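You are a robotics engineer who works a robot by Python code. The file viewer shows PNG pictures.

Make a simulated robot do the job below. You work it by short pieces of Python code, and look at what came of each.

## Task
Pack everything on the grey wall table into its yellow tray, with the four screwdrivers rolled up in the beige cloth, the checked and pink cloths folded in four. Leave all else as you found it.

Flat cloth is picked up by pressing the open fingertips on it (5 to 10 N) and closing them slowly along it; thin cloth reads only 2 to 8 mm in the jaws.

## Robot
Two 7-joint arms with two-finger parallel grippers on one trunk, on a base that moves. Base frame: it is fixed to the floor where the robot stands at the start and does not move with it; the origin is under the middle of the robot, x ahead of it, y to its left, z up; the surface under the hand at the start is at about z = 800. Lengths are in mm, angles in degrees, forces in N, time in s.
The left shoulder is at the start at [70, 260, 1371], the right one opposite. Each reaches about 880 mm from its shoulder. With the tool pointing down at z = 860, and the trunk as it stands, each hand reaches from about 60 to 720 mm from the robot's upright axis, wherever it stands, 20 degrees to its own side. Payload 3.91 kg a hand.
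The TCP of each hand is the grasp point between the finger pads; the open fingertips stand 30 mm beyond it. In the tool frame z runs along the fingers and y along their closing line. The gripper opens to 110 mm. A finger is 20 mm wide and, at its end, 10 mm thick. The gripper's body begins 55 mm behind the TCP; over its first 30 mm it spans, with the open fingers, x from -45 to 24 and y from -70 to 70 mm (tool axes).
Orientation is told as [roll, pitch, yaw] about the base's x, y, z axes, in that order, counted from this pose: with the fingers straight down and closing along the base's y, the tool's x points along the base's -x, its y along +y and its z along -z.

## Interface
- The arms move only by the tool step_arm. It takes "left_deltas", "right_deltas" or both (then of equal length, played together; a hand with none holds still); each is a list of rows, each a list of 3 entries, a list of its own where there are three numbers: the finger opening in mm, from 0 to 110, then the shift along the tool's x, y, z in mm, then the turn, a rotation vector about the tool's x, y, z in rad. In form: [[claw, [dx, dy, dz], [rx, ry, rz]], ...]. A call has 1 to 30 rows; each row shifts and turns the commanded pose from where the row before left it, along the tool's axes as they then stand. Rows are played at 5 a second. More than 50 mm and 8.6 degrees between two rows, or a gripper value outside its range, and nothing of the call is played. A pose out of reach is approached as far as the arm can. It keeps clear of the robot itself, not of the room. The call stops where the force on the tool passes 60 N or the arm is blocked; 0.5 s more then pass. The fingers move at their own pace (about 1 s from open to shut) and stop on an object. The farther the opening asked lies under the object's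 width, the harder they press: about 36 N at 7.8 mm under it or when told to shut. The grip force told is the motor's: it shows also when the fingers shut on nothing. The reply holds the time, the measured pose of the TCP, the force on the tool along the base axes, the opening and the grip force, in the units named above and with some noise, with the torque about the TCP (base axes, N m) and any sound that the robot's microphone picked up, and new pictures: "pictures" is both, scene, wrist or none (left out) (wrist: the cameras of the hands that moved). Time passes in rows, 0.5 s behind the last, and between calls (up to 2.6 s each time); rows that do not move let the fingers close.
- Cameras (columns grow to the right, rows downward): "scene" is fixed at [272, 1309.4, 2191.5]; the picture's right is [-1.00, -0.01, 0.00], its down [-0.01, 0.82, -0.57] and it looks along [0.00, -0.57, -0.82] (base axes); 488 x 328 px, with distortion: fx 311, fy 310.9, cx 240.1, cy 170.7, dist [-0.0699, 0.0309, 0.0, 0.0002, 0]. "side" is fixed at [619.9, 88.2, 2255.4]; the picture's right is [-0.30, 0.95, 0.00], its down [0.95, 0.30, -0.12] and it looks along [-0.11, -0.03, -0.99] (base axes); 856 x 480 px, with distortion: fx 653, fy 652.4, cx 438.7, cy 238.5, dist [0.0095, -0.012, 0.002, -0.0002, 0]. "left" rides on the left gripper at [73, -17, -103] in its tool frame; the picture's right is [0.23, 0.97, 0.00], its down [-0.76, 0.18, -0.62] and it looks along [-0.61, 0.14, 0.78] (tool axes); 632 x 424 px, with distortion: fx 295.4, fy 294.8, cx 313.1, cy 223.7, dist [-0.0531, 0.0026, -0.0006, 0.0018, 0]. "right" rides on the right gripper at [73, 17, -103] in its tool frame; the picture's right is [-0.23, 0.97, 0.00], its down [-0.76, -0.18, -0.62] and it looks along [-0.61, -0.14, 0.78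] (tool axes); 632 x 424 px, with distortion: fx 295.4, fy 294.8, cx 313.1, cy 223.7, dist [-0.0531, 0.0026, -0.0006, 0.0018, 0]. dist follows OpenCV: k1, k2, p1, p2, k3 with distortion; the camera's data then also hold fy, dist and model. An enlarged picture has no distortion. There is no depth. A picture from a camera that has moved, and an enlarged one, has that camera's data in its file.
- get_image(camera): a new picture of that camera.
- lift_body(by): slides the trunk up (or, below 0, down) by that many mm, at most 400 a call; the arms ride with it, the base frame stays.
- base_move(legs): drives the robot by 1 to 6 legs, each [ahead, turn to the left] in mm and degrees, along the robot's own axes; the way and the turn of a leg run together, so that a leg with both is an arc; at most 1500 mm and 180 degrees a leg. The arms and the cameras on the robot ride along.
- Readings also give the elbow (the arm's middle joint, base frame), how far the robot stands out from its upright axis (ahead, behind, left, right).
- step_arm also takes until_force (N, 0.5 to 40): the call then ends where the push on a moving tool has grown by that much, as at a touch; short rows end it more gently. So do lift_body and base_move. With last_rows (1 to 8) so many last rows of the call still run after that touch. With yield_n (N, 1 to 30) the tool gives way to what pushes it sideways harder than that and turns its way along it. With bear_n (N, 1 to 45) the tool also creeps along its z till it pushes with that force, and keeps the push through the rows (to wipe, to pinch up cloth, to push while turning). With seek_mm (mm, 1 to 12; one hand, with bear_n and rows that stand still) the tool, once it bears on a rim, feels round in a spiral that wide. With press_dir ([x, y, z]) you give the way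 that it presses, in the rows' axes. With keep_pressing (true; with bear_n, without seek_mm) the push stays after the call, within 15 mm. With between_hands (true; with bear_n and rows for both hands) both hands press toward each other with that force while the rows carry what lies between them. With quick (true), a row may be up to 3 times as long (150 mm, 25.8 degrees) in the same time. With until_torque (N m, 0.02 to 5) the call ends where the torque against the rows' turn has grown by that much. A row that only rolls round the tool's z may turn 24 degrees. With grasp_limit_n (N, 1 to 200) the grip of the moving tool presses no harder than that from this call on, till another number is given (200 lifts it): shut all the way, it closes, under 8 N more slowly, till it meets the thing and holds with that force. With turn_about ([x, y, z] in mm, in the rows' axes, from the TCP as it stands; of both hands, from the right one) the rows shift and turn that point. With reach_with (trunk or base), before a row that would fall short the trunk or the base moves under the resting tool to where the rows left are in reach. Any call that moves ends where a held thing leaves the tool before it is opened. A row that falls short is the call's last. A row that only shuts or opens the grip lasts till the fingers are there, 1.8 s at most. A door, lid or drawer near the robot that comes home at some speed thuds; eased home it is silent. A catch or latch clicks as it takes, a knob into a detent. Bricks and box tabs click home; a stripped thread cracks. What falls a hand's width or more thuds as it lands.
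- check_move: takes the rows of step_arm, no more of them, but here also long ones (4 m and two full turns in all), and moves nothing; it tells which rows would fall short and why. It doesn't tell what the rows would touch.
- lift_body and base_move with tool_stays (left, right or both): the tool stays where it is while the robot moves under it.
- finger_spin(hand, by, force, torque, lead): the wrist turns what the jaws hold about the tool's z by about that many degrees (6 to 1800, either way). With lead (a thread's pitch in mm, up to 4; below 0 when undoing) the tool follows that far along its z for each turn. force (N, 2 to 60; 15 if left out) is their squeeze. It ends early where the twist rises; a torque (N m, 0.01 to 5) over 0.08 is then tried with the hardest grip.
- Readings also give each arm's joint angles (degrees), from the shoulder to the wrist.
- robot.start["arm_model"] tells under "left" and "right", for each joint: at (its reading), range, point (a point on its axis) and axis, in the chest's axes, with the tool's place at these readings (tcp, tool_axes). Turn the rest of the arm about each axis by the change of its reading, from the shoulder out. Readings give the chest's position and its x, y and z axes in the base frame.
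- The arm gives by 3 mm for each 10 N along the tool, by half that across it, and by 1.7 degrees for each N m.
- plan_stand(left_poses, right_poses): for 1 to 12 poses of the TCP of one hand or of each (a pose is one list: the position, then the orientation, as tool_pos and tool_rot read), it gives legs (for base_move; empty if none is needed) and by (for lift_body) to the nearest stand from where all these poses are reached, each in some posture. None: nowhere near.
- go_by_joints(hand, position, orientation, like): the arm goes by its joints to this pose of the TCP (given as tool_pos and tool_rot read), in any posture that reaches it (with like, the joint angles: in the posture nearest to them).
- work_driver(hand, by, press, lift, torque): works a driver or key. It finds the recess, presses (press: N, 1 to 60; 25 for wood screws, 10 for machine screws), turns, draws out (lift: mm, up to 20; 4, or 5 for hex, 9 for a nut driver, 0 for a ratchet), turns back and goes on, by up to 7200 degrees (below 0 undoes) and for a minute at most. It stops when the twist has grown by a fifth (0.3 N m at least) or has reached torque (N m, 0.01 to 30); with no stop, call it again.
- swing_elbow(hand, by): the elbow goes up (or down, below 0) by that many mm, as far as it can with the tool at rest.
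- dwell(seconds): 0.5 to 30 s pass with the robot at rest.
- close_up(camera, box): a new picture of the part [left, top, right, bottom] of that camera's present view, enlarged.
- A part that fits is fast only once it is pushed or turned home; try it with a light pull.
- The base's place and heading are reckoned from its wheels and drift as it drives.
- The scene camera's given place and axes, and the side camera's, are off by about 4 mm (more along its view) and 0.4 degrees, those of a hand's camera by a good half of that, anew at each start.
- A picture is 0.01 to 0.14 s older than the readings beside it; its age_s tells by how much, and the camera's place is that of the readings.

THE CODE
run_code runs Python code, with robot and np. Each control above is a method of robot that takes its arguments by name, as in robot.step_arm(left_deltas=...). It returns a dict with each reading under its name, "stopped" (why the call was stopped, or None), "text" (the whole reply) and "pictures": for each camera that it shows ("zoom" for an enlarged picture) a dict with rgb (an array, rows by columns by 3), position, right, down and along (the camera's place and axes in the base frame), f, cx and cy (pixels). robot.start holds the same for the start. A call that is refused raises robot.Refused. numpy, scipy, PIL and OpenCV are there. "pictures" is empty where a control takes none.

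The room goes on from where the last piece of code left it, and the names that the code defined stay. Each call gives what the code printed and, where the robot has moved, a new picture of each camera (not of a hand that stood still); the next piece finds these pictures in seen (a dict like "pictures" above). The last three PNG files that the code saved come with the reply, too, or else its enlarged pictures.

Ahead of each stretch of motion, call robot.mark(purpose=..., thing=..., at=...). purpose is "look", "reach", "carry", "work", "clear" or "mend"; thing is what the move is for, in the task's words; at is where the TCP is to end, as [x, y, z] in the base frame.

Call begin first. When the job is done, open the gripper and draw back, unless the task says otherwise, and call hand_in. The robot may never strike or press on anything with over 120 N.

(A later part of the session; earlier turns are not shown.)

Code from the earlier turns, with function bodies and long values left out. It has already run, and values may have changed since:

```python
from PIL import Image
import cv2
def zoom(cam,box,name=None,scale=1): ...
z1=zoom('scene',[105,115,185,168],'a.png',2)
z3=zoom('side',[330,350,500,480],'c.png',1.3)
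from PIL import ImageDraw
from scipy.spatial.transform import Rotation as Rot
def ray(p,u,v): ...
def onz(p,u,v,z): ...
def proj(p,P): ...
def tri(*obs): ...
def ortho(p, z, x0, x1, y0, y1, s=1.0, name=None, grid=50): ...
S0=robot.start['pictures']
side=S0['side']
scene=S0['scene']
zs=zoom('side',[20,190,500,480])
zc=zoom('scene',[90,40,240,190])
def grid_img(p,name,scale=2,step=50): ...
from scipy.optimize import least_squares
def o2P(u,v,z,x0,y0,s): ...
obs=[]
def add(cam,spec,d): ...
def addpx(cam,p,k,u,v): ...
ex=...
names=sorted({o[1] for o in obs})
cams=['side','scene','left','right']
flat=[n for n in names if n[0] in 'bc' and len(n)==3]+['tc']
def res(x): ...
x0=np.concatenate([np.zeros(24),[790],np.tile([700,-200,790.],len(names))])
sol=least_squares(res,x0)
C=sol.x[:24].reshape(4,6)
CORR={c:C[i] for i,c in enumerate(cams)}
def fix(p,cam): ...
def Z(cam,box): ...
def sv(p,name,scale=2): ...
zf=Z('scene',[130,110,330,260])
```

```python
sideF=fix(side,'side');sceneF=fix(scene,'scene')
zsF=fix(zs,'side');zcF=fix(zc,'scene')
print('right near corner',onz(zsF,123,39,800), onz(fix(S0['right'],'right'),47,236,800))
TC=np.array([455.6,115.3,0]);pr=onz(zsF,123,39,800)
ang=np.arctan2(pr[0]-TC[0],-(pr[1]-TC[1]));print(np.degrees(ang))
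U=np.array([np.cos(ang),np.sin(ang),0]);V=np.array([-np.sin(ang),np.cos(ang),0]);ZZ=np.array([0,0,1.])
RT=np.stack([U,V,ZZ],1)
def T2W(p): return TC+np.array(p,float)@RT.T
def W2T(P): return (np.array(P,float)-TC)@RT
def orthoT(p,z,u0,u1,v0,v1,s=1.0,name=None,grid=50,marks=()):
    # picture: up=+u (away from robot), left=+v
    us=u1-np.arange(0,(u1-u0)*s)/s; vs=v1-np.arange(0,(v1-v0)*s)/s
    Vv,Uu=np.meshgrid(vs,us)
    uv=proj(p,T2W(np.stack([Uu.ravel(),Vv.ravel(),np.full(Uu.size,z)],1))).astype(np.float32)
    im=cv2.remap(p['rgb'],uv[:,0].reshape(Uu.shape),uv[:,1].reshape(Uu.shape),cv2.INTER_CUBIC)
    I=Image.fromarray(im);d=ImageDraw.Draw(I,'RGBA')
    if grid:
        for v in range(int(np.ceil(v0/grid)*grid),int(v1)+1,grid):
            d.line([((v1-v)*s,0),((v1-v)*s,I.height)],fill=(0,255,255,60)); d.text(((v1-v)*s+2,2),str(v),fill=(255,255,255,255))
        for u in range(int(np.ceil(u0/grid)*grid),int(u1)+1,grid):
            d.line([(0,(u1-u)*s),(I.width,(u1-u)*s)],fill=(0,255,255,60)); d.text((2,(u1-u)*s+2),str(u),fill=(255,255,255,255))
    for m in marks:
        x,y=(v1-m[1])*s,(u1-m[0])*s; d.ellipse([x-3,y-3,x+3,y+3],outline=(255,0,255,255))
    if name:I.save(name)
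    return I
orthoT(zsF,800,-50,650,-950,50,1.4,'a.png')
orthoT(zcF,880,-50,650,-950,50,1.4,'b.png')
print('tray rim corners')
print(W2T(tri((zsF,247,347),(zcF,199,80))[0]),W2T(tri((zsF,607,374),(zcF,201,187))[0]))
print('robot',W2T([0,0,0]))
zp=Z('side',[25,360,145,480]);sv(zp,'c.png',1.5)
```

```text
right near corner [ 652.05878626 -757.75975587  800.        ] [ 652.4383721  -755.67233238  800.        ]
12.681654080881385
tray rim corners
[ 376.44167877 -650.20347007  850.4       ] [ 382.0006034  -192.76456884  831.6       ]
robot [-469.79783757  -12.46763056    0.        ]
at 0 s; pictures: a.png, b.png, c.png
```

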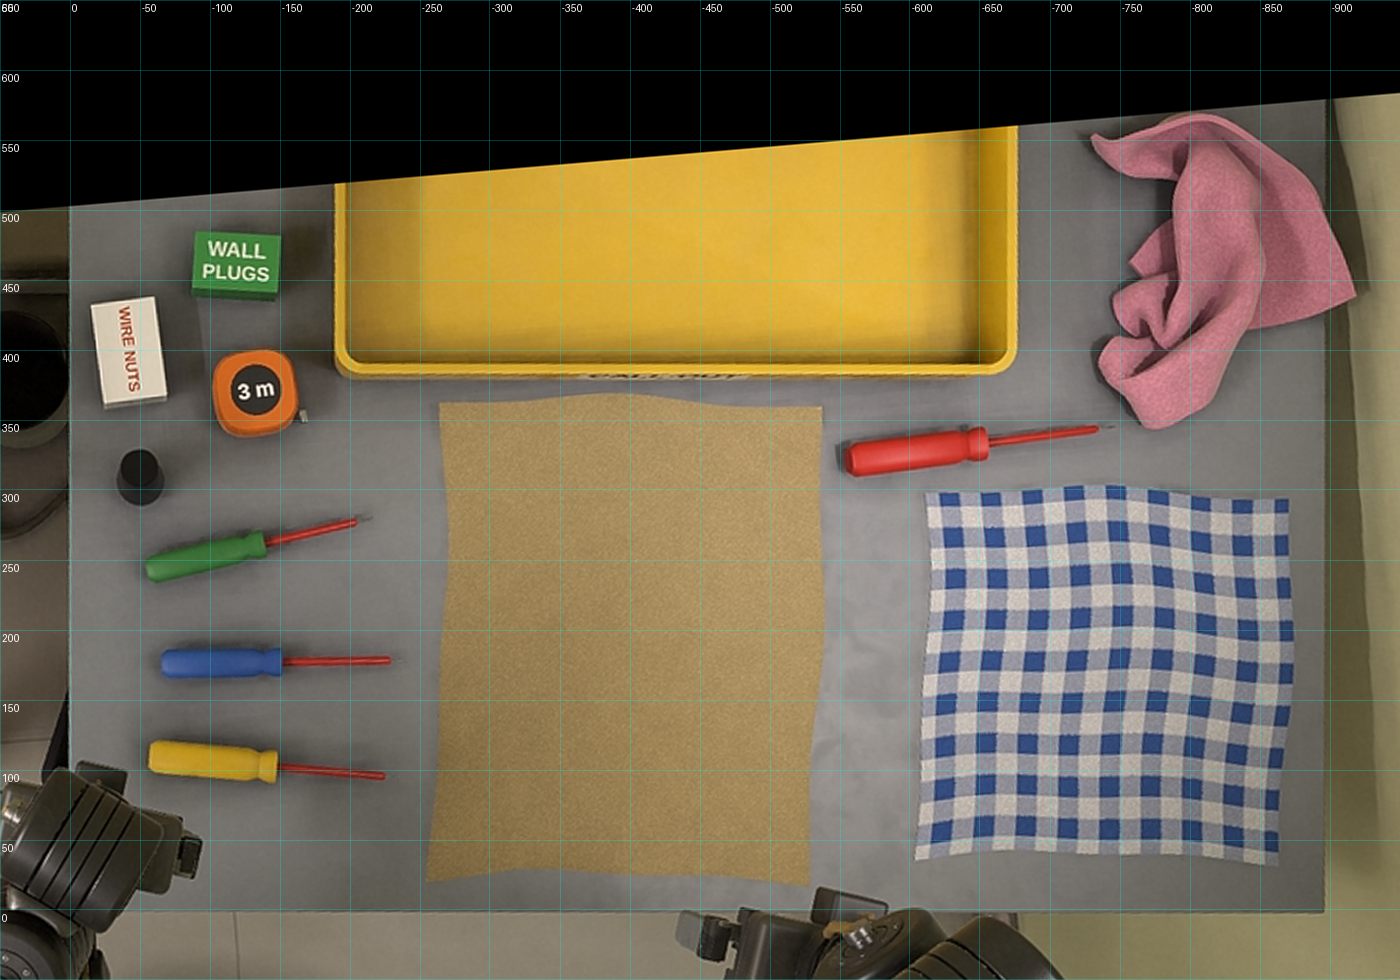

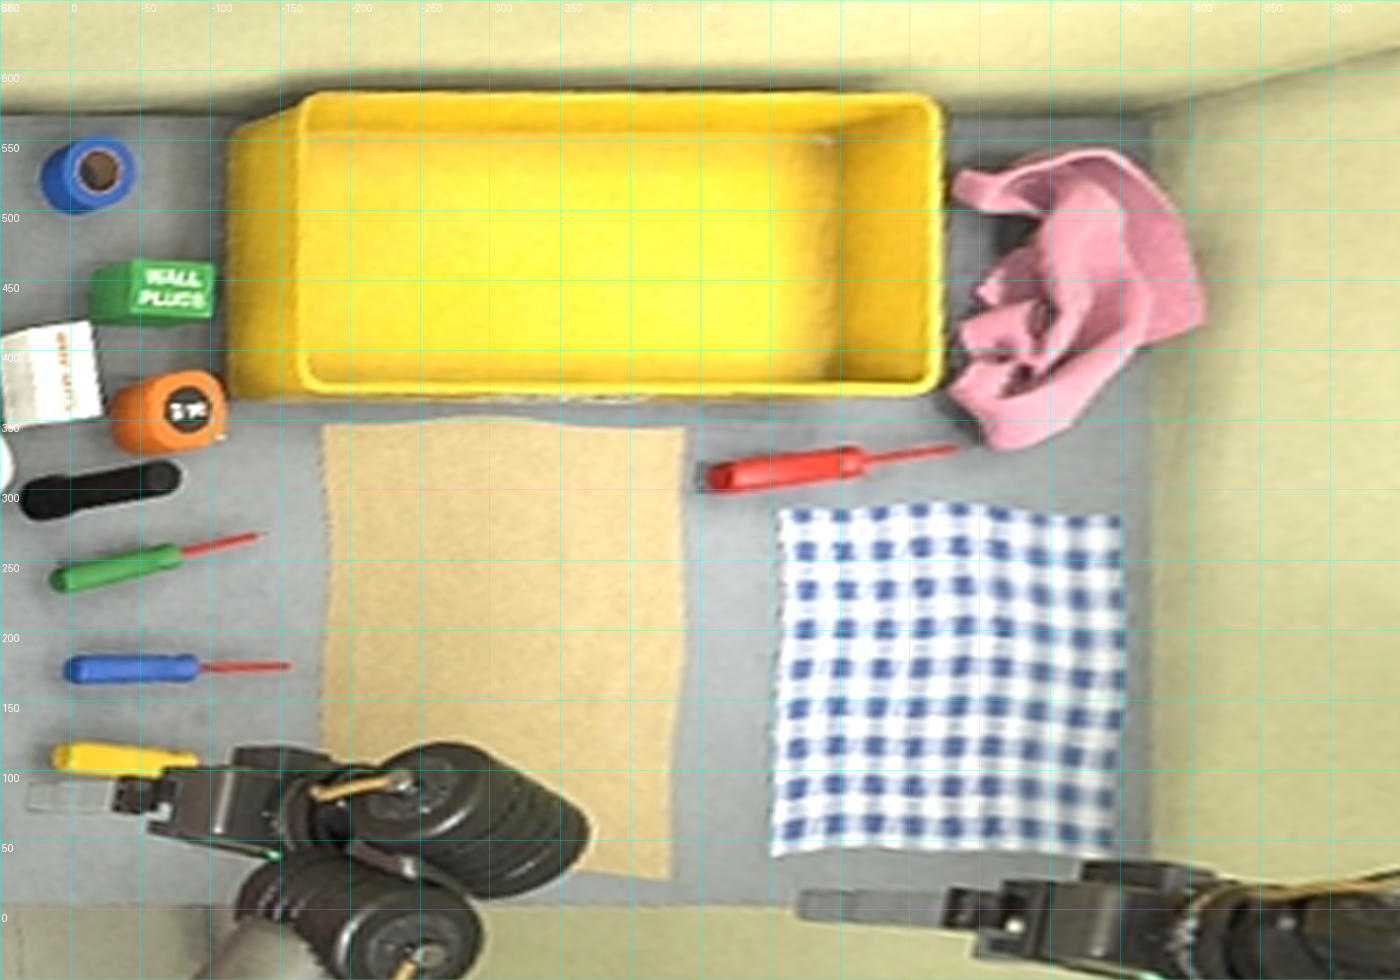

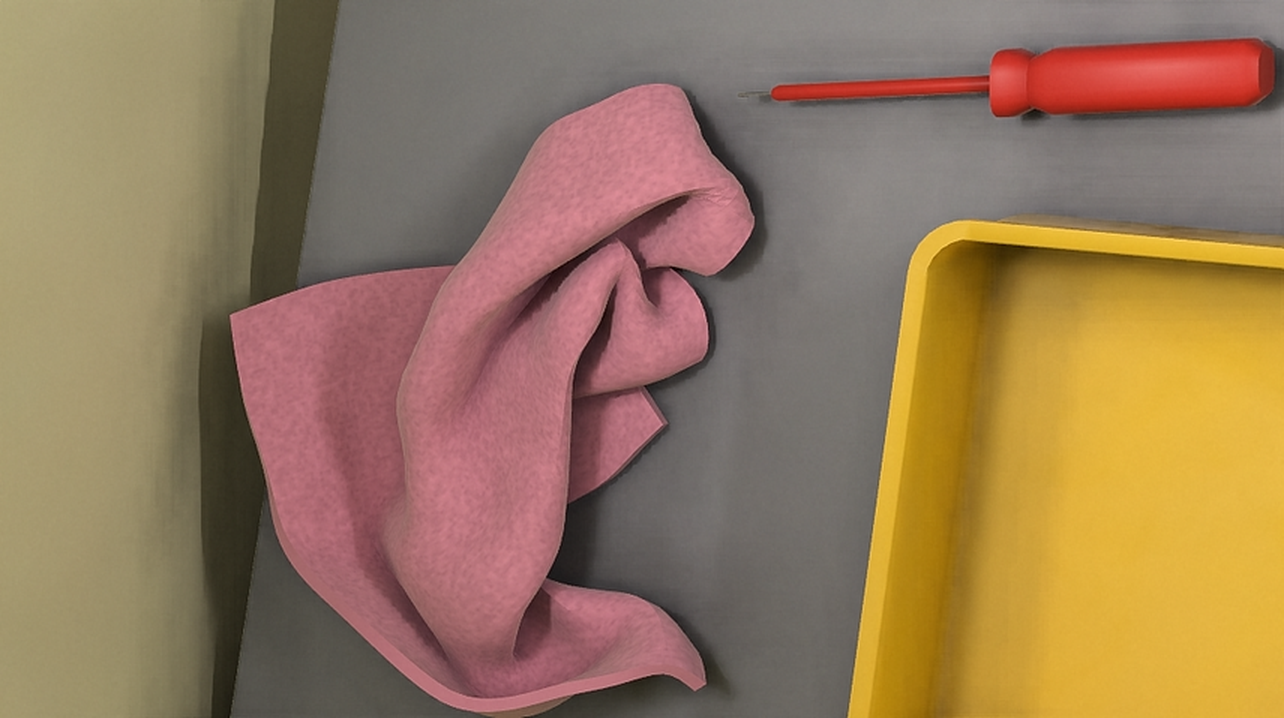

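```python
rF=fix(S0['right'],'right');lF=fix(S0['left'],'left')
for h in (250,300,350,400,450):
    print(h,'scene',W2T(onz(zf,508/2.4,258/2.4,h)).round(),W2T(onz(zf,372/2.4,249/2.4,h)).round(),'right',W2T(onz(rF,388,2,h)).round(),W2T(onz(rF,388,44,h)).round(),'left',W2T(onz(lF,205,5,h)).round())
zb=Z('right',[340,0,500,80]);sv(zb,'a.png',1.5)
zb2=Z('left',[170,0,330,60]);sv(zb2,'b.png',1.5)
# fan
zfs=Z('side',[500,330,720,480]);sv(zfs,'c.png',1.2)
z1F=fix(z1,'scene')
for h in (819,825): print('tape roll',W2T(onz(z1F,143/2,375/2,h)),W2T(onz(z1F,86/2,380/2,h)),W2T(onz(z1F,200/2,370/2,h)))
print('tape bottom',W2T(onz(z1F,158/2,441/2,800)),'top edge',[W2T(onz(z1F,146/2,417/2,h)).round() for h in (815,819,825)])
print('table far corner',W2T(onz(z1F,52/2,541/2,800)))
for n,P in zip(names,sol.x[25:].reshape(-1,3)):print(n,W2T(P).round(1))
```

```text
250 scene [ -30. -290.  250.] [ 170. -351.  250.] right [  15. -265.  250.] [ 101. -293.  250.] left [   6. -256.  250.]
300 scene [ -27. -251.  300.] [ 168. -311.  300.] right [  10. -274.  300.] [  91. -300.  300.] left [   6. -241.  300.]
350 scene [ -24. -213.  350.] [ 166. -271.  350.] right [   5. -283.  350.] [  81. -308.  350.] left [   5. -226.  350.]
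400 scene [ -21. -174.  400.] [ 164. -231.  400.] right [  -1. -292.  400.] [  71. -315.  400.] left [   4. -210.  400.]
450 scene [ -18. -136.  450.] [ 161. -191.  450.] right [  -6. -301.  450.] [  61. -322.  450.] left [   3. -195.  450.]
tape roll [547.83914093 -74.68464498 819.        ] [574.70466475 -77.30527421 819.        ] [520.92151938 -72.05893382 819.        ]
tape roll [545.81161493 -69.08830912 825.        ] [572.55981807 -71.69749416 825.        ] [519.01154157 -66.47406433 825.        ]
tape bottom [546.45324938 -48.23032935 800.        ] top edge [array([547., -51., 815.]), array([546., -47., 819.]), array([544., -42., 825.])]
table far corner [594.69518738   3.56585942 800.        ]
b [ 178.5 -226.1  811.2]
bFL [ 362.2 -263.8  801.1]
bFR [ 359.7 -536.3  801.2]
bNL [  20.9 -253.   801.1]
bNR [  17.2 -525.6  801.1]
cFL [ 298.2 -610.3  801. ]
cFR [ 293.8 -869.4  801. ]
cNL [  36.5 -602.6  801.1]
cNR [  32.1 -861.9  801.2]
g [ 277.4 -202.5  810.7]
n1 [363.8 -68.4 827.2]
n2 [358.7 -24.  826.5]
n3 [427.7 -15.2 829.2]
n4 [433.1 -59.3 828.8]
p1 [ 435.4 -145.   832.1]
p2 [438.  -85.6 835.5]
p3 [477.6 -88.2 834.3]
p4 [ 474.8 -147.4  832.9]
tape [ 368.1 -130.6  829.8]
tc [ -0.   -0.  799.5]
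torch [306.1 -50.2 894.3]
y [  95.9 -222.   812.2]
at 0 s; pictures: a.png, b.png, c.png
```

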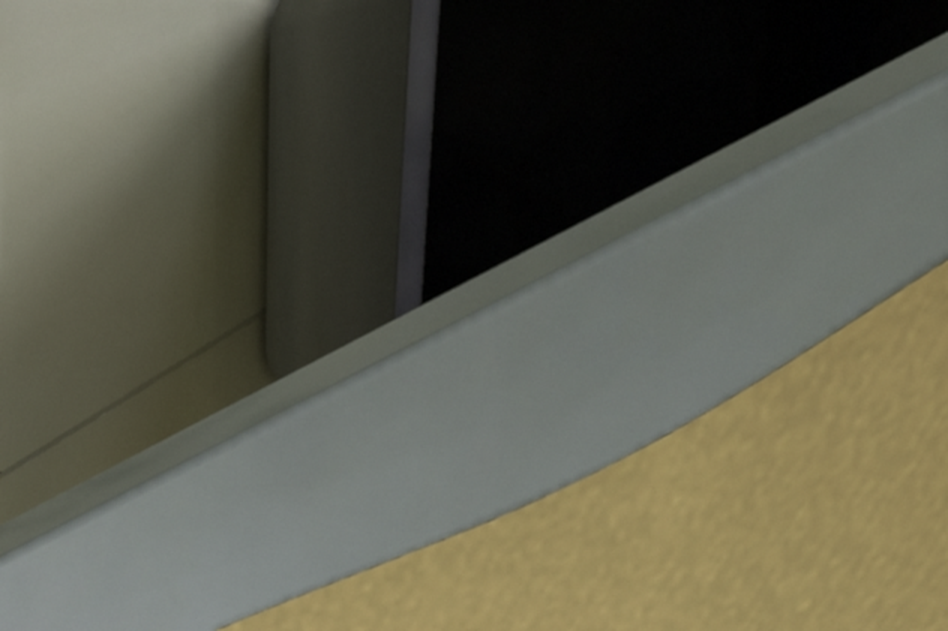

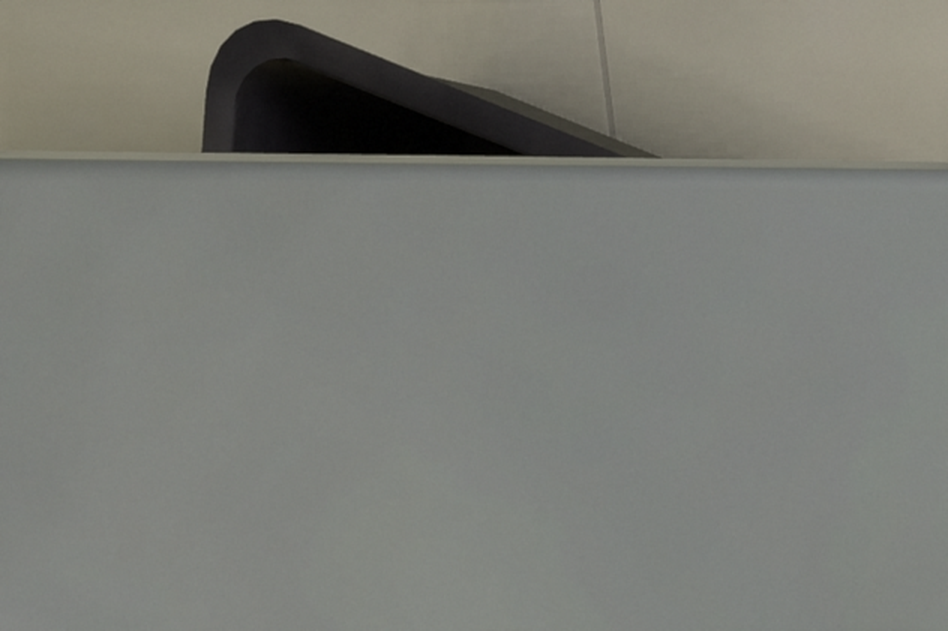

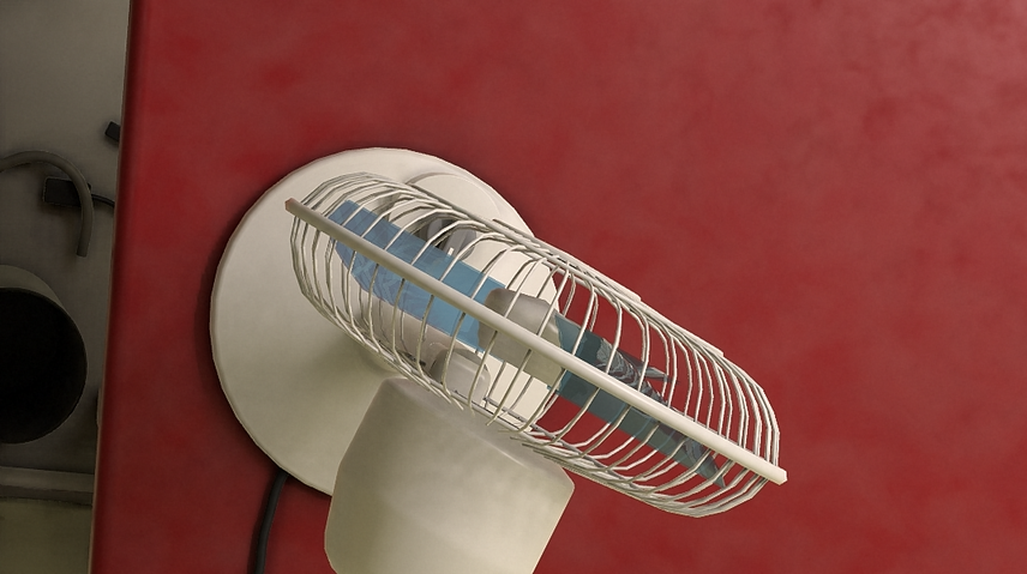

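```python
AM=robot.start['arm_model']
R0=np.diag([-1.,1,-1])
last=robot.start
def rpy2R(r): return Rot.from_euler('xyz',r,degrees=True).as_matrix()@R0
def R2rpy(R): return Rot.from_matrix(R@R0.T).as_euler('xyz',degrees=True)
def fk(h,q):
    m=AM[h];R=np.eye(3);t=np.zeros(3);pts=[];axs=[]
    for i in range(7):
        a=np.array(m['axis'][i]);a/=np.linalg.norm(a);p=np.array(m['point'][i])
        pts.append(R@p+t);axs.append(R@a)
        Ri=Rot.from_rotvec(a*np.radians(q[i]-m['at'][i])).as_matrix()
        t=t+R@(p-Ri@p);R=R@Ri
    return R@np.array(m['tcp'])+t,R@np.array(m['tool_axes']).T,np.array(pts),np.array(axs)
def Rz(a): return Rot.from_euler('z',a,degrees=True).as_matrix()
def ori(yaw=0,fwd=0,left=0):
    # table frame; fwd: fingers point ahead; left: fingers point to the left
    return Rot.from_rotvec(np.radians([left,-fwd,0])).as_matrix()@Rz(yaw)@R0
def ik(h,pc,Rc,q0,w=0.02,qref=None):
    lo,hi=np.array(AM[h]['range']).T
    qref=np.array(q0 if qref is None else qref,float)
    def f(q):
        p,R,_,_=fk(h,q)
        return np.r_[p-pc,Rot.from_matrix(R@Rc.T).as_rotvec()*200,w*(q-qref)]
    s=least_squares(f,np.clip(q0,lo+3.1,hi-3.1),bounds=(lo+3,hi-3),max_nfev=60)
    return s.x,np.linalg.norm(s.fun[:6])
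def test(h,st,p,R,q0):
    # st=(u,v,heading,z)
    B=Rz(st[2]);o=np.array([st[0],st[1],st[3]])
    q,e=ik(h,B.T@(np.array(p)-o),B.T@R,q0)
    el=B@fk(h,q)[2][3]+o
    return q.round(),round(e,1),el.round()
qlow=np.array([22,-7,-17,87,0,-110,18.])
print(fk('right',qlow)[0],R2rpy(fk('right',qlow)[1]), fk('right',robot.start['right_joint angles'])[0])
for z in (1370,1290,1220):
    A=(-235,-490,-25,z);print('z',z)
    for n,p,R in [('tape',(547,-75,826),ori(0,15)),('yel',(107,-110,833),ori(90)),('yel-',(107,-110,833),ori(-90)),('cl',(130,-350,833),ori(90)),('cl-',(130,-450,833),ori(-90)),('red',(325,-600,833),ori(90)),('red-',(325,-600,833),ori(-90)),('tray',(540,-240,840),ori(0,10))]:
        print('  ',n,*test('left',A,p,R,qlow))
    B=(-235,-490,0,z)
    for h,n,p,R in [('right','near',(40,-500,830),ori(90)),('right','near-',(40,-500,830),ori(-90)),('left','near',(40,-290,830),ori(90)),('right','far',(345,-500,830),ori(90,10)),('right','tray',(470,-570,850),ori(0,20)),('right','pink',(450,-760,830),ori(0,20)),('right','chk',(55,-630,830),ori(0))]:
        print('  ',h,n,*test(h,B,p,R,qlow))
```

```text
[ 523.85498622 -110.12396239 -449.1401397 ] [-0.07524031 -0.06473619  0.3323457 ] [ 549.6796477  -326.42165483 -359.55759529]
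z 1370
   tape [ 44.  35.  38.  11.  -0. -50. -25.] 5.6 [ 242. -170. 1172.]
   yel [ -15.   -8.   50.  115.   35. -102.   30.] 0.0 [-144. -275.  999.]
   yel- [  -1.  -15.   77.  116.  -11. -101. -131.] 0.1 [ -93. -345.  997.]
   cl [-20.   9. -11. 120.  30. -99.  99.] 0.0 [-128. -192. 1008.]
   cl- [ -14.   -3.   -5.  114.  -21. -101.  -40.] 0.0 [-124. -278.  995.]
   red [ 28. -11. -18.  59.  52. -89.  84.] 0.0 [  86. -442. 1059.]
   red- [ 26.  -5.  -8.  65. -31. -92. -25.] 0.0 [ 100. -399. 1046.]
   tray [ 36.  20.  22.  41.  -9. -71.   5.] 0.0 [ 206. -253. 1103.]
   right near [  -6.   -3.  -37.  103.  -30. -102.  -23.] 0.0 [-178. -709.  993.]
   right near- [   6.    5.  -67.  102.   37. -102.  121.] 0.0 [-115. -755.  994.]
   left near [-15.  13. -29. 118.  25. -99.  97.] 0.0 [-235. -157. 1004.]
   right far [ 36.  -9. -33.  50. -27. -74. -30.] 0.0 [  73. -676. 1083.]
   right tray [ 50. -13. -19.  20.   1. -52.  22.] 0.1 [ 136. -658. 1158.]
   right pink [ 36.   3.  -3.  46.  -8. -62.   9.] 0.0 [  84. -768. 1084.]
   right chk [ -12.    6.  -28.  114.    0. -100.   29.] 0.0 [-217. -778.  995.]
z 1290
   tape [ 35.  31.  39.  44. -17. -74.  -7.] 0.0 [ 208. -175. 1046.]
   yel [  -6.  -13.   69.  129.    1. -112.   44.] 11.2 [-109. -325.  916.]
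   yel- [  -5.  -13.   69.  129.    1. -112. -136.] 11.3 [-108. -325.  916.]
   cl [  12.   44.  -73.  134.   81. -112.  112.] 4.4 [ 102.  -92. 1006.]
   cl- [ -12.    3.  -16.  127.   -0. -112.  -49.] 12.2 [-100. -251.  914.]
   red [  30.   -2.  -31.   76.   46. -109.   99.] 0.0 [ 118. -399.  976.]
   red- [  26.  -10.   -2.   79.  -27. -107.  -33.] 0.0 [  84. -422.  968.]
   tray [ 35.  18.  25.  60.  -7. -88.   1.] 0.0 [ 197. -262. 1013.]
   right near [  -1.    1.  -50.  116.   -0. -112.  -39.] 12.1 [-153. -734.  911.]
   right near- [  -1.    1.  -51.  116.    0. -112.  141.] 12.1 [-152. -734.  911.]
   left near [ -17.    5.  -16.  132.    0. -112.  106.] 6.7 [-250. -204.  921.]
   right far [ 33. -11. -22.  65. -36. -91. -30.] 0.0 [  62. -665.  998.]
   right tray [ 44. -10. -20.  49.   2. -74.  20.] 0.0 [ 113. -676. 1042.]
   right pink [ 35.   2.   1.  64.  -8. -78.   7.] 0.0 [  75. -763.  996.]
   right chk [ -11.    6.  -28.  127.   -0. -112.   29.] 10.4 [-212. -775.  914.]
z 1220
   tape [ 36.  29.  42.  57. -13. -88. -12.] 0.0 [ 212. -188.  975.]
   yel [ -44.   37.    5.  141.   81. -112.   58.] 33.8 [-133.    2.  980.]
   yel- [ -44.   37.    5.  141.   81. -112. -122.] 33.8 [-133.    2.  980.]
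   cl [  24.   49.  -87.  141.   81. -112.  123.] 38.0 [151. -93. 970.]
   cl- [  45.   36. -111.  141.   81. -112.  -36.] 35.5 [ 222. -199.  983.]
   red [  27.   -7.  -13.   89.    0. -112.  129.] 22.2 [  94. -411.  898.]
   red- [  27.   -7.  -13.   89.   -0. -112.  -51.] 22.1 [  94. -411.  898.]
   tray [  37.   18.   25.   69.   -3. -100.   -2.] 0.0 [ 206. -266.  952.]
   right near [  -2.    2.  -51.  127.   -0. -112.  -39.] 50.3 [-159. -742.  841.]
   right near- [  -2.    2.  -51.  127.   -0. -112.  141.] 50.3 [-159. -742.  841.]
   left near [  42.   36. -112.  141.   81. -112.  120.] 33.1 [ 42. -30. 973.]
   right far [  33.  -16.  -15.   75.  -35. -105.  -36.] 0.0 [  58. -638.  934.]
   right tray [ 45.  -9. -19.  60.   1. -86.  20.] 0.0 [ 118. -679.  977.]
   right pink [ 36.   1.   2.  73.  -7. -90.   4.] 0.0 [  83. -756.  933.]
   right chk [  50.   26. -121.  141.   81. -112.   42.] 33.6 [  93. -894.  982.]
at 0 s; pictures: none, as the robot has not moved
```

```python
def sw(h,q0,q1,n=8):
    for t in np.linspace(0,1,n):
        q=np.array(q0)*(1-t)+np.array(q1)*t;p,R,pts,_=fk(h,q)
        print(round(t,2),W2T(p+[0,0,1371]).round(),R[:,2].round(2),'elbow',W2T(pts[3]+[0,0,1371]).round(),'wrist',W2T(pts[5]+[0,0,1371]).round())
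Rt=ori(0,12)
qt,e=ik('right',np.array([400,-120,930-1371.]),Rt,qlow);print(qt.round(),e,fk('right',qt)[2][3])
sw('right',robot.start['right_joint angles'],qt)
def drive(st,legs,n=12):
    out=[];u,v,h=st
    for L,a in legs:
        for i in range(n):
            hm=np.radians(h+a/n/2);u+=L/n*np.cos(hm);v+=L/n*np.sin(hm);h+=a/n;out.append((u,v,h))
    return np.array(out)
def legs_to(st,goal):
    d=np.array(goal[:2])-st[:2];c=np.degrees(np.arctan2(d[1],d[0]));a=2*(goal[2]-c)
    L=np.linalg.norm(d)*(np.radians(a)/2)/np.sin(np.radians(a)/2)
    return [[0,goal[2]-a-st[2]],[L,a]]
st0=np.r_[W2T([-0.2,4.6,0])[:2],-np.degrees(ang)]
lg=legs_to(st0,(-240,-490,-25));print(st0,lg)
P=drive(st0,lg)
body={'Rhand':(400,-120),'Relb':fk('right',qt)[2][3][:2],'Rsh':(70,-260),'Lhand':(525,110)}
for k,b in body.items():
    w=np.array([Rz(h)[:2,:2]@b+[u,v] for u,v,h in P]);print(k,w[:,1].min().round(),w[-1].round())
print('bin',np.linalg.norm(P[:,:2]-[-25,-258],axis=1).min())
```

```text
[   3.    4.  -29.  118.   -3. -108.   32.] 0.007500428001372915 [ 116.6981433  -270.35637521 -376.56497424]
0.0 [  -5. -452. 1011.] [ 0.  0. -1.] elbow [-199. -558. 1355.] wrist [  -5. -452. 1201.]
0.14 [  34. -338.  972.] [ 0.19  0.17 -0.97] elbow [-185. -532. 1290.] wrist [  -9. -361. 1155.]
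0.29 [  53. -231.  964.] [ 0.36  0.34 -0.87] elbow [-187. -501. 1223.] wrist [ -28. -279. 1128.]
0.43 [  61. -157.  980.] [ 0.51  0.43 -0.74] elbow [-205. -466. 1157.] wrist [ -53. -215. 1121.]
0.57 [  57. -131.  998.] [ 0.63  0.38 -0.67] elbow [-240. -428. 1098.] wrist [ -76. -176. 1125.]
0.71 [  36. -147.  997.] [ 0.66  0.24 -0.71] elbow [-288. -388. 1049.] wrist [ -96. -164. 1132.]
0.86 [ -16. -185.  969.] [ 0.52  0.08 -0.85] elbow [-348. -345. 1014.] wrist [-116. -177. 1131.]
1.0 [-106. -217.  930.] [ 0.21  0.   -0.98] elbow [-415. -302.  994.] wrist [-144. -209. 1116.]
[-468.98310293   -7.93594131  -12.68165408] [[0, np.float64(-91.50239087471117)], [np.float64(578.6477215331038), np.float64(79.18404495559255)]]
Rhand -781.0 [  72. -768.]
Relb -785.0 [-248. -785.]
Rsh -755.0 [-286. -755.]
Lhand -720.0 [ 282. -612.]
bin 316.414782983988
at 0 s; pictures: none, as the robot has not moved
```

```python
def show(r,hs=('left','right')):
    global last
    last=r
    print('t',r['t'],'stopped',r['stopped'],'base',r['robot x, y, heading'],'chestz',r['chest position'][2])
    for h in hs:
        print(' ',h,'T',O2T(r[h+'_tool_pos']).round(1),'rot',r[h+'_tool_rot'],'F',r[h+'_force'],'w',r[h+'_gripper_width'],'g',r[h+'_grasp_force'],'elb',O2T(r[h+'_elbow']).round(),'q',np.round(r[h+'_joint angles']))
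    for l in r['text'].split('\n'):
        k=l.split(':')[0]
        if not(k.startswith('left_') or k.startswith('right_') or k in('t','trunk travel left (down, up)','robot x, y, heading','stands out','chest position','chest axes')): print('  >',l)
    return r
# table frame as seen by the odometry
TCo=TC.copy();RTo=RT.copy()
def O2T(P): return (np.array(P,float)-TCo)@RTo
def T2O(p): return TCo+np.array(p,float)@RTo.T
def mark(purpose,thing,p): robot.mark(purpose=purpose,thing=thing,at=[float(x) for x in T2O(p).round()])
qt,e=ik('right',np.array([390,-135,930-1371.]),Rt,qlow)
robot.mark(purpose='reach',thing='red screwdriver (tuck the arm and drive up to the table)',at=[390,-135,930])
try:
    r=show(robot.go_by_joints(hand='right',position=[390,-135,930],orientation=[float(x) for x in R2rpy(Rt)],like=[float(x) for x in qt]))
except robot.Refused as ex: print('refused',ex)
```

```text
t 3.5 stopped None base [-0.2, 4.6, 0.0] chestz 1371.1
  left T [ 66.7 -19.9 921.7] rot [0.0, 0.1, 0.0] F [0.1, 0.0, 0.1] w 110.2 g 0.1 elb [-192.  135. 1036.] q [  22.   -7.  -17.   87.    0. -110.   18.]
  right T [-118.8 -230.   929.7] rot [0.0, -11.9, -0.1] F [0.2, -0.1, 0.2] w 110.2 g 0.0 elb [-431. -302.  993.] q [   0.    4.  -26.  120.   -4. -108.   31.]
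at 4 s; pictures: scene, right, side
```

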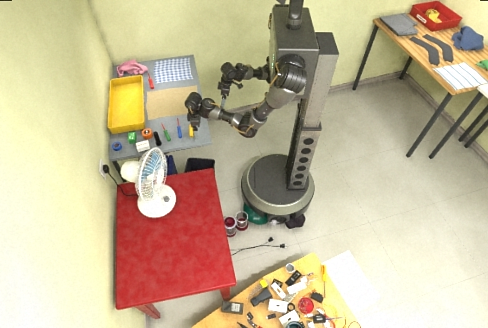

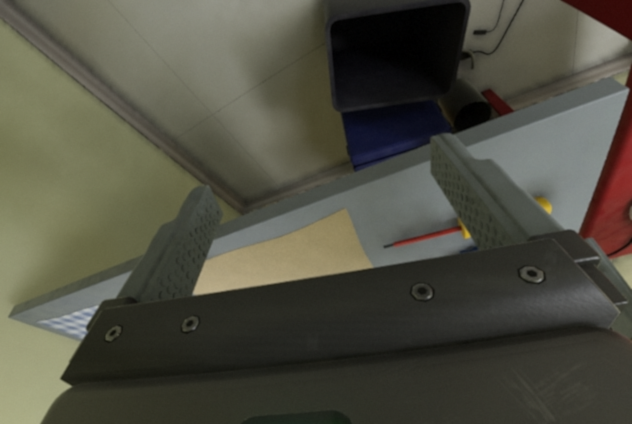

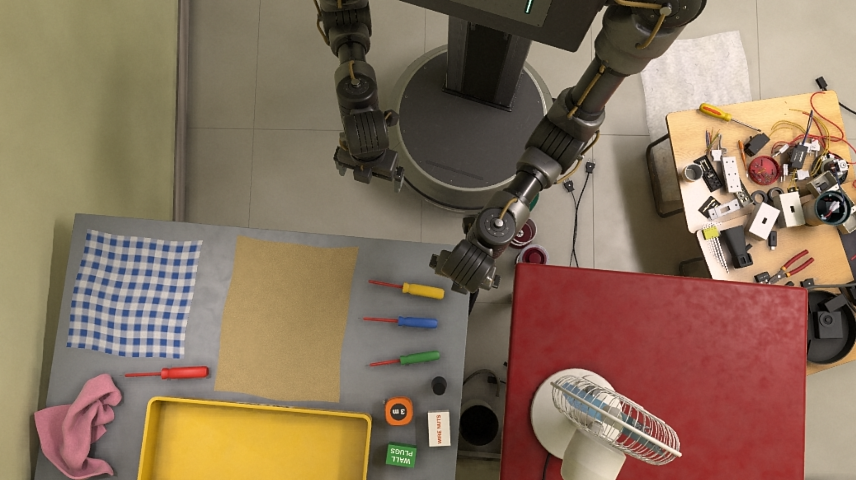

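```python
sF=fix(seen['side'],'side')
print([W2T(onz(sF,u,v,z)).round() for u,v,z in [(187,50,0),(185,210,0),(176,130,80)]])
rp=fix(seen['right'],'right');print('bin',W2T(onz(rp,333,110,290)).round(),W2T(onz(rp,327,5,290)).round())
robot.mark(purpose='reach',thing='red screwdriver (drive up to the table)',at=[float(x) for x in T2O([282,-612,922]).round()])
r=show(robot.base_move(legs=[[0,-91.5]]))
```

```text
[array([ -708., -1043.,     0.]), array([-129., -975.,    0.]), array([ -391., -1009.,    80.])]
bin [ 193. -290.  290.] [ -31. -209.  290.]
t 7.9 stopped None base [2.6, -3.0, -92.4] chestz 1371.1
  left T [-498.5 -548.1  921.7] rot [0.0, 0.1, -92.3] F [0.2, 0.0, 0.0] w 110.2 g 0.1 elb [-334. -296. 1036.] q [  22.   -7.  -17.   87.    0. -110.   18.]
  right T [-701.1 -354.3  929.8] rot [-0.1, -11.9, -92.4] F [-0.1, 0.0, 0.1] w 110.2 g 0.0 elb [-761.  -39.  993.] q [   0.    4.  -26.  120.   -4. -108.   31.]
at 8 s; pictures: scene, right, left, side
```

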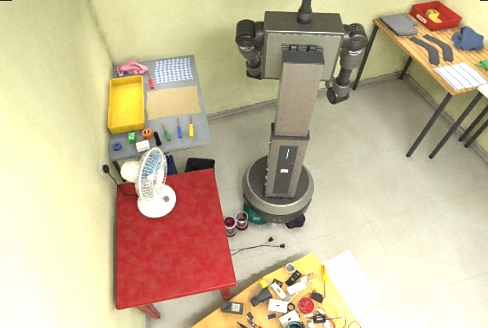

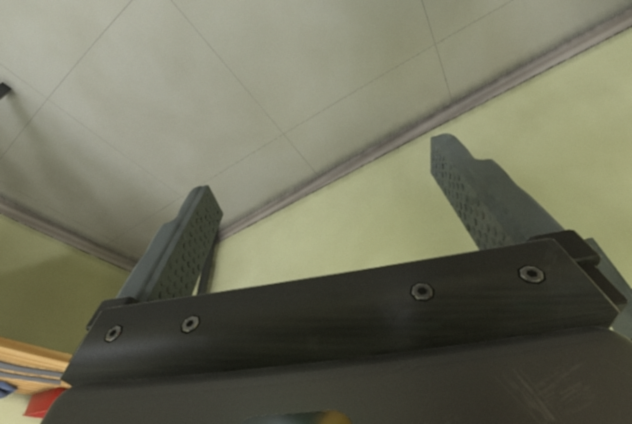

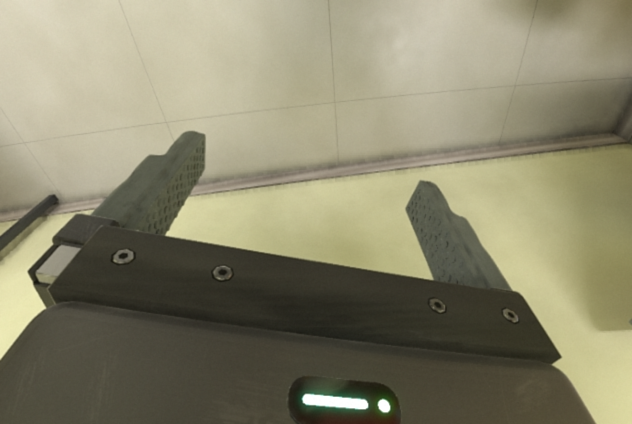

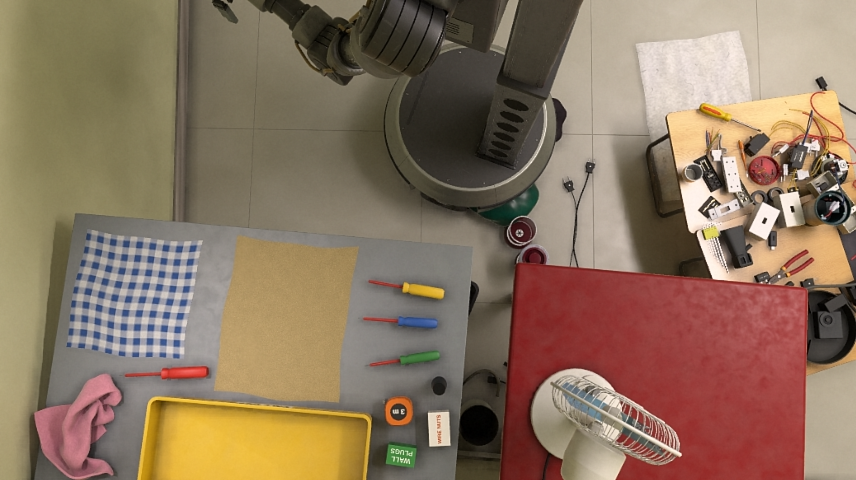

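```python
def stand():
    x,y,h=last['robot x, y, heading'];return np.r_[O2T([x,y,0])[:2],h-np.degrees(np.arctan2(RTo[1,0],RTo[0,0]))]
st=stand();d=np.array([-225,-490])-st[:2];c=np.degrees(np.arctan2(d[1],d[0]));a=2*(c-st[2]);L=np.linalg.norm(d)*(np.radians(a)/2)/np.sin(np.radians(a)/2)
print(st,L,a)
r=show(robot.base_move(legs=[[float(L),float(a)]]));print(stand())
```

```text
[-467.91986635  -15.96523319 -105.08165408] 584.0816866547495 84.42919320908145
t 12.4 stopped None base [347.5, -413.4, -7.6] chestz 1371.1
  left T [ 306.1 -570.1  921.8] rot [0.0, 0.1, -7.6] F [0.3, 0.1, 0.1] w 110.2 g 0.1 elb [  70. -382. 1035.] q [  22.   -7.  -17.   87.    0. -110.   18.]
  right T [  94.8 -754.   929.3] rot [-0.1, -11.9, -7.6] F [0.2, 0.0, -0.2] w 110.2 g 0.1 elb [-224. -785.  993.] q [   0.    4.  -26.  120.   -4. -108.   31.]
  > cut short: leg 1
[-221.53042439 -492.07069723  -20.28165408]
at 12 s; pictures: scene, right, left, side
```

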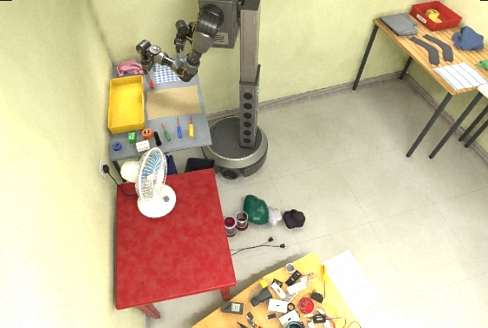

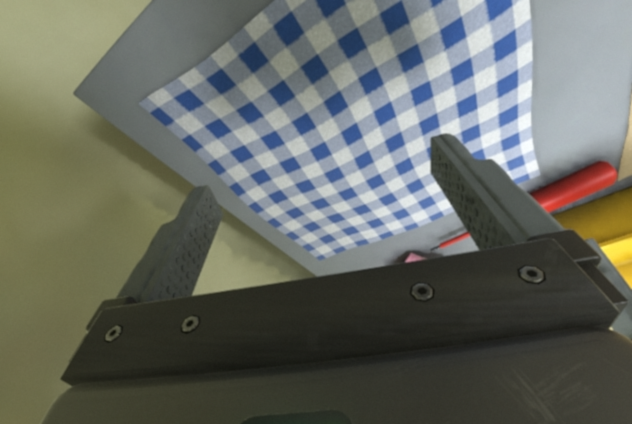

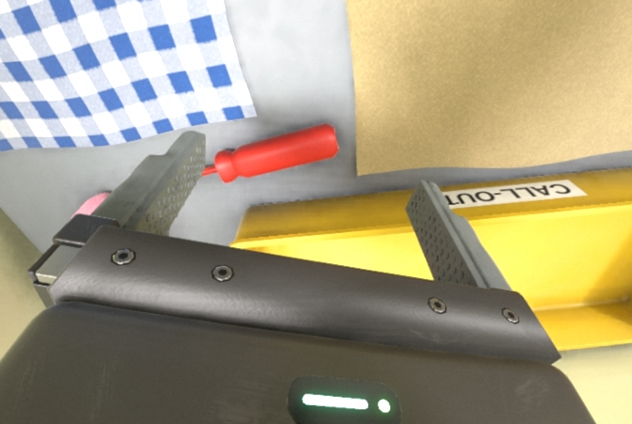

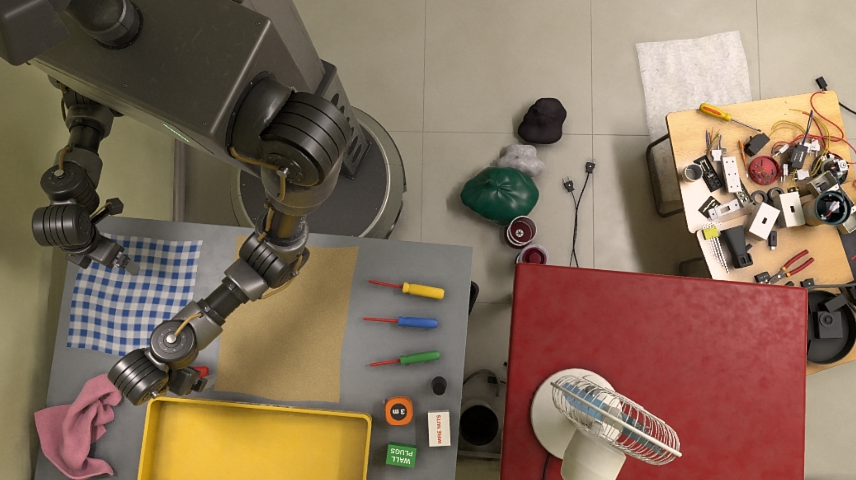

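```python
def handcam(p,h,r=None):
    # corrected hand camera, expressed in the true world frame
    r=r or last
    Rs=rpy2R(robot.start[h+'_tool_rot']);Rn=rpy2R(r[h+'_tool_rot']);M=Rn@Rs.T
    c=CORR[h];q=dict(p);R=Rot.from_rotvec(M@c[3:]);G=RT@RTo.T
    q['position']=T2W(O2T(np.array(p['position'])+M@c[:3]))
    for k in('right','down','along'):q[k]=G@R.apply(p[k])
    return q
def pT(p,u,v,z): return W2T(onz(p,u,v,z)).round(1)
Lp=handcam(seen['left'],'left');Rp=handcam(seen['right'],'right')
print('cFL',pT(Lp,256,117,801),'true 298.2 -610.3');print('bFR',pT(Lp,358,176,801),'true 359.7 -536.3')
print('cNR',pT(Rp,139,103,801),'true 32.1 -861.9');print('tcR',pT(Rp,74,95,800),'true 0 -895');print('cFR',pT(Rp,318,261,801),'true 293.8 -869.4'); print('cFL',pT(Rp,540,180,801))
orthoT(Lp,801,150,420,-780,-300,2.5,'a.png',marks=[(298.2,-610.3),(359.7,-536.3)])
orthoT(Rp,801,-30,380,-920,-500,2.2,'b.png',marks=[(32.1,-861.9),(0,-895),(293.8,-869.4),(298.2,-610.3)])
```

```text
cFL [ 301.8 -613.6  801. ] true 298.2 -610.3
bFR [ 362.6 -538.4  801. ] true 359.7 -536.3
cNR [  36.6 -865.6  801. ] true 32.1 -861.9
tcR [   3.9 -899.6  800. ] true 0 -895
cFR [ 300.9 -875.2  801. ] true 293.8 -869.4
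cFL [ 312.3 -611.2  801. ]
at 12 s; pictures: a.png, b.png
```

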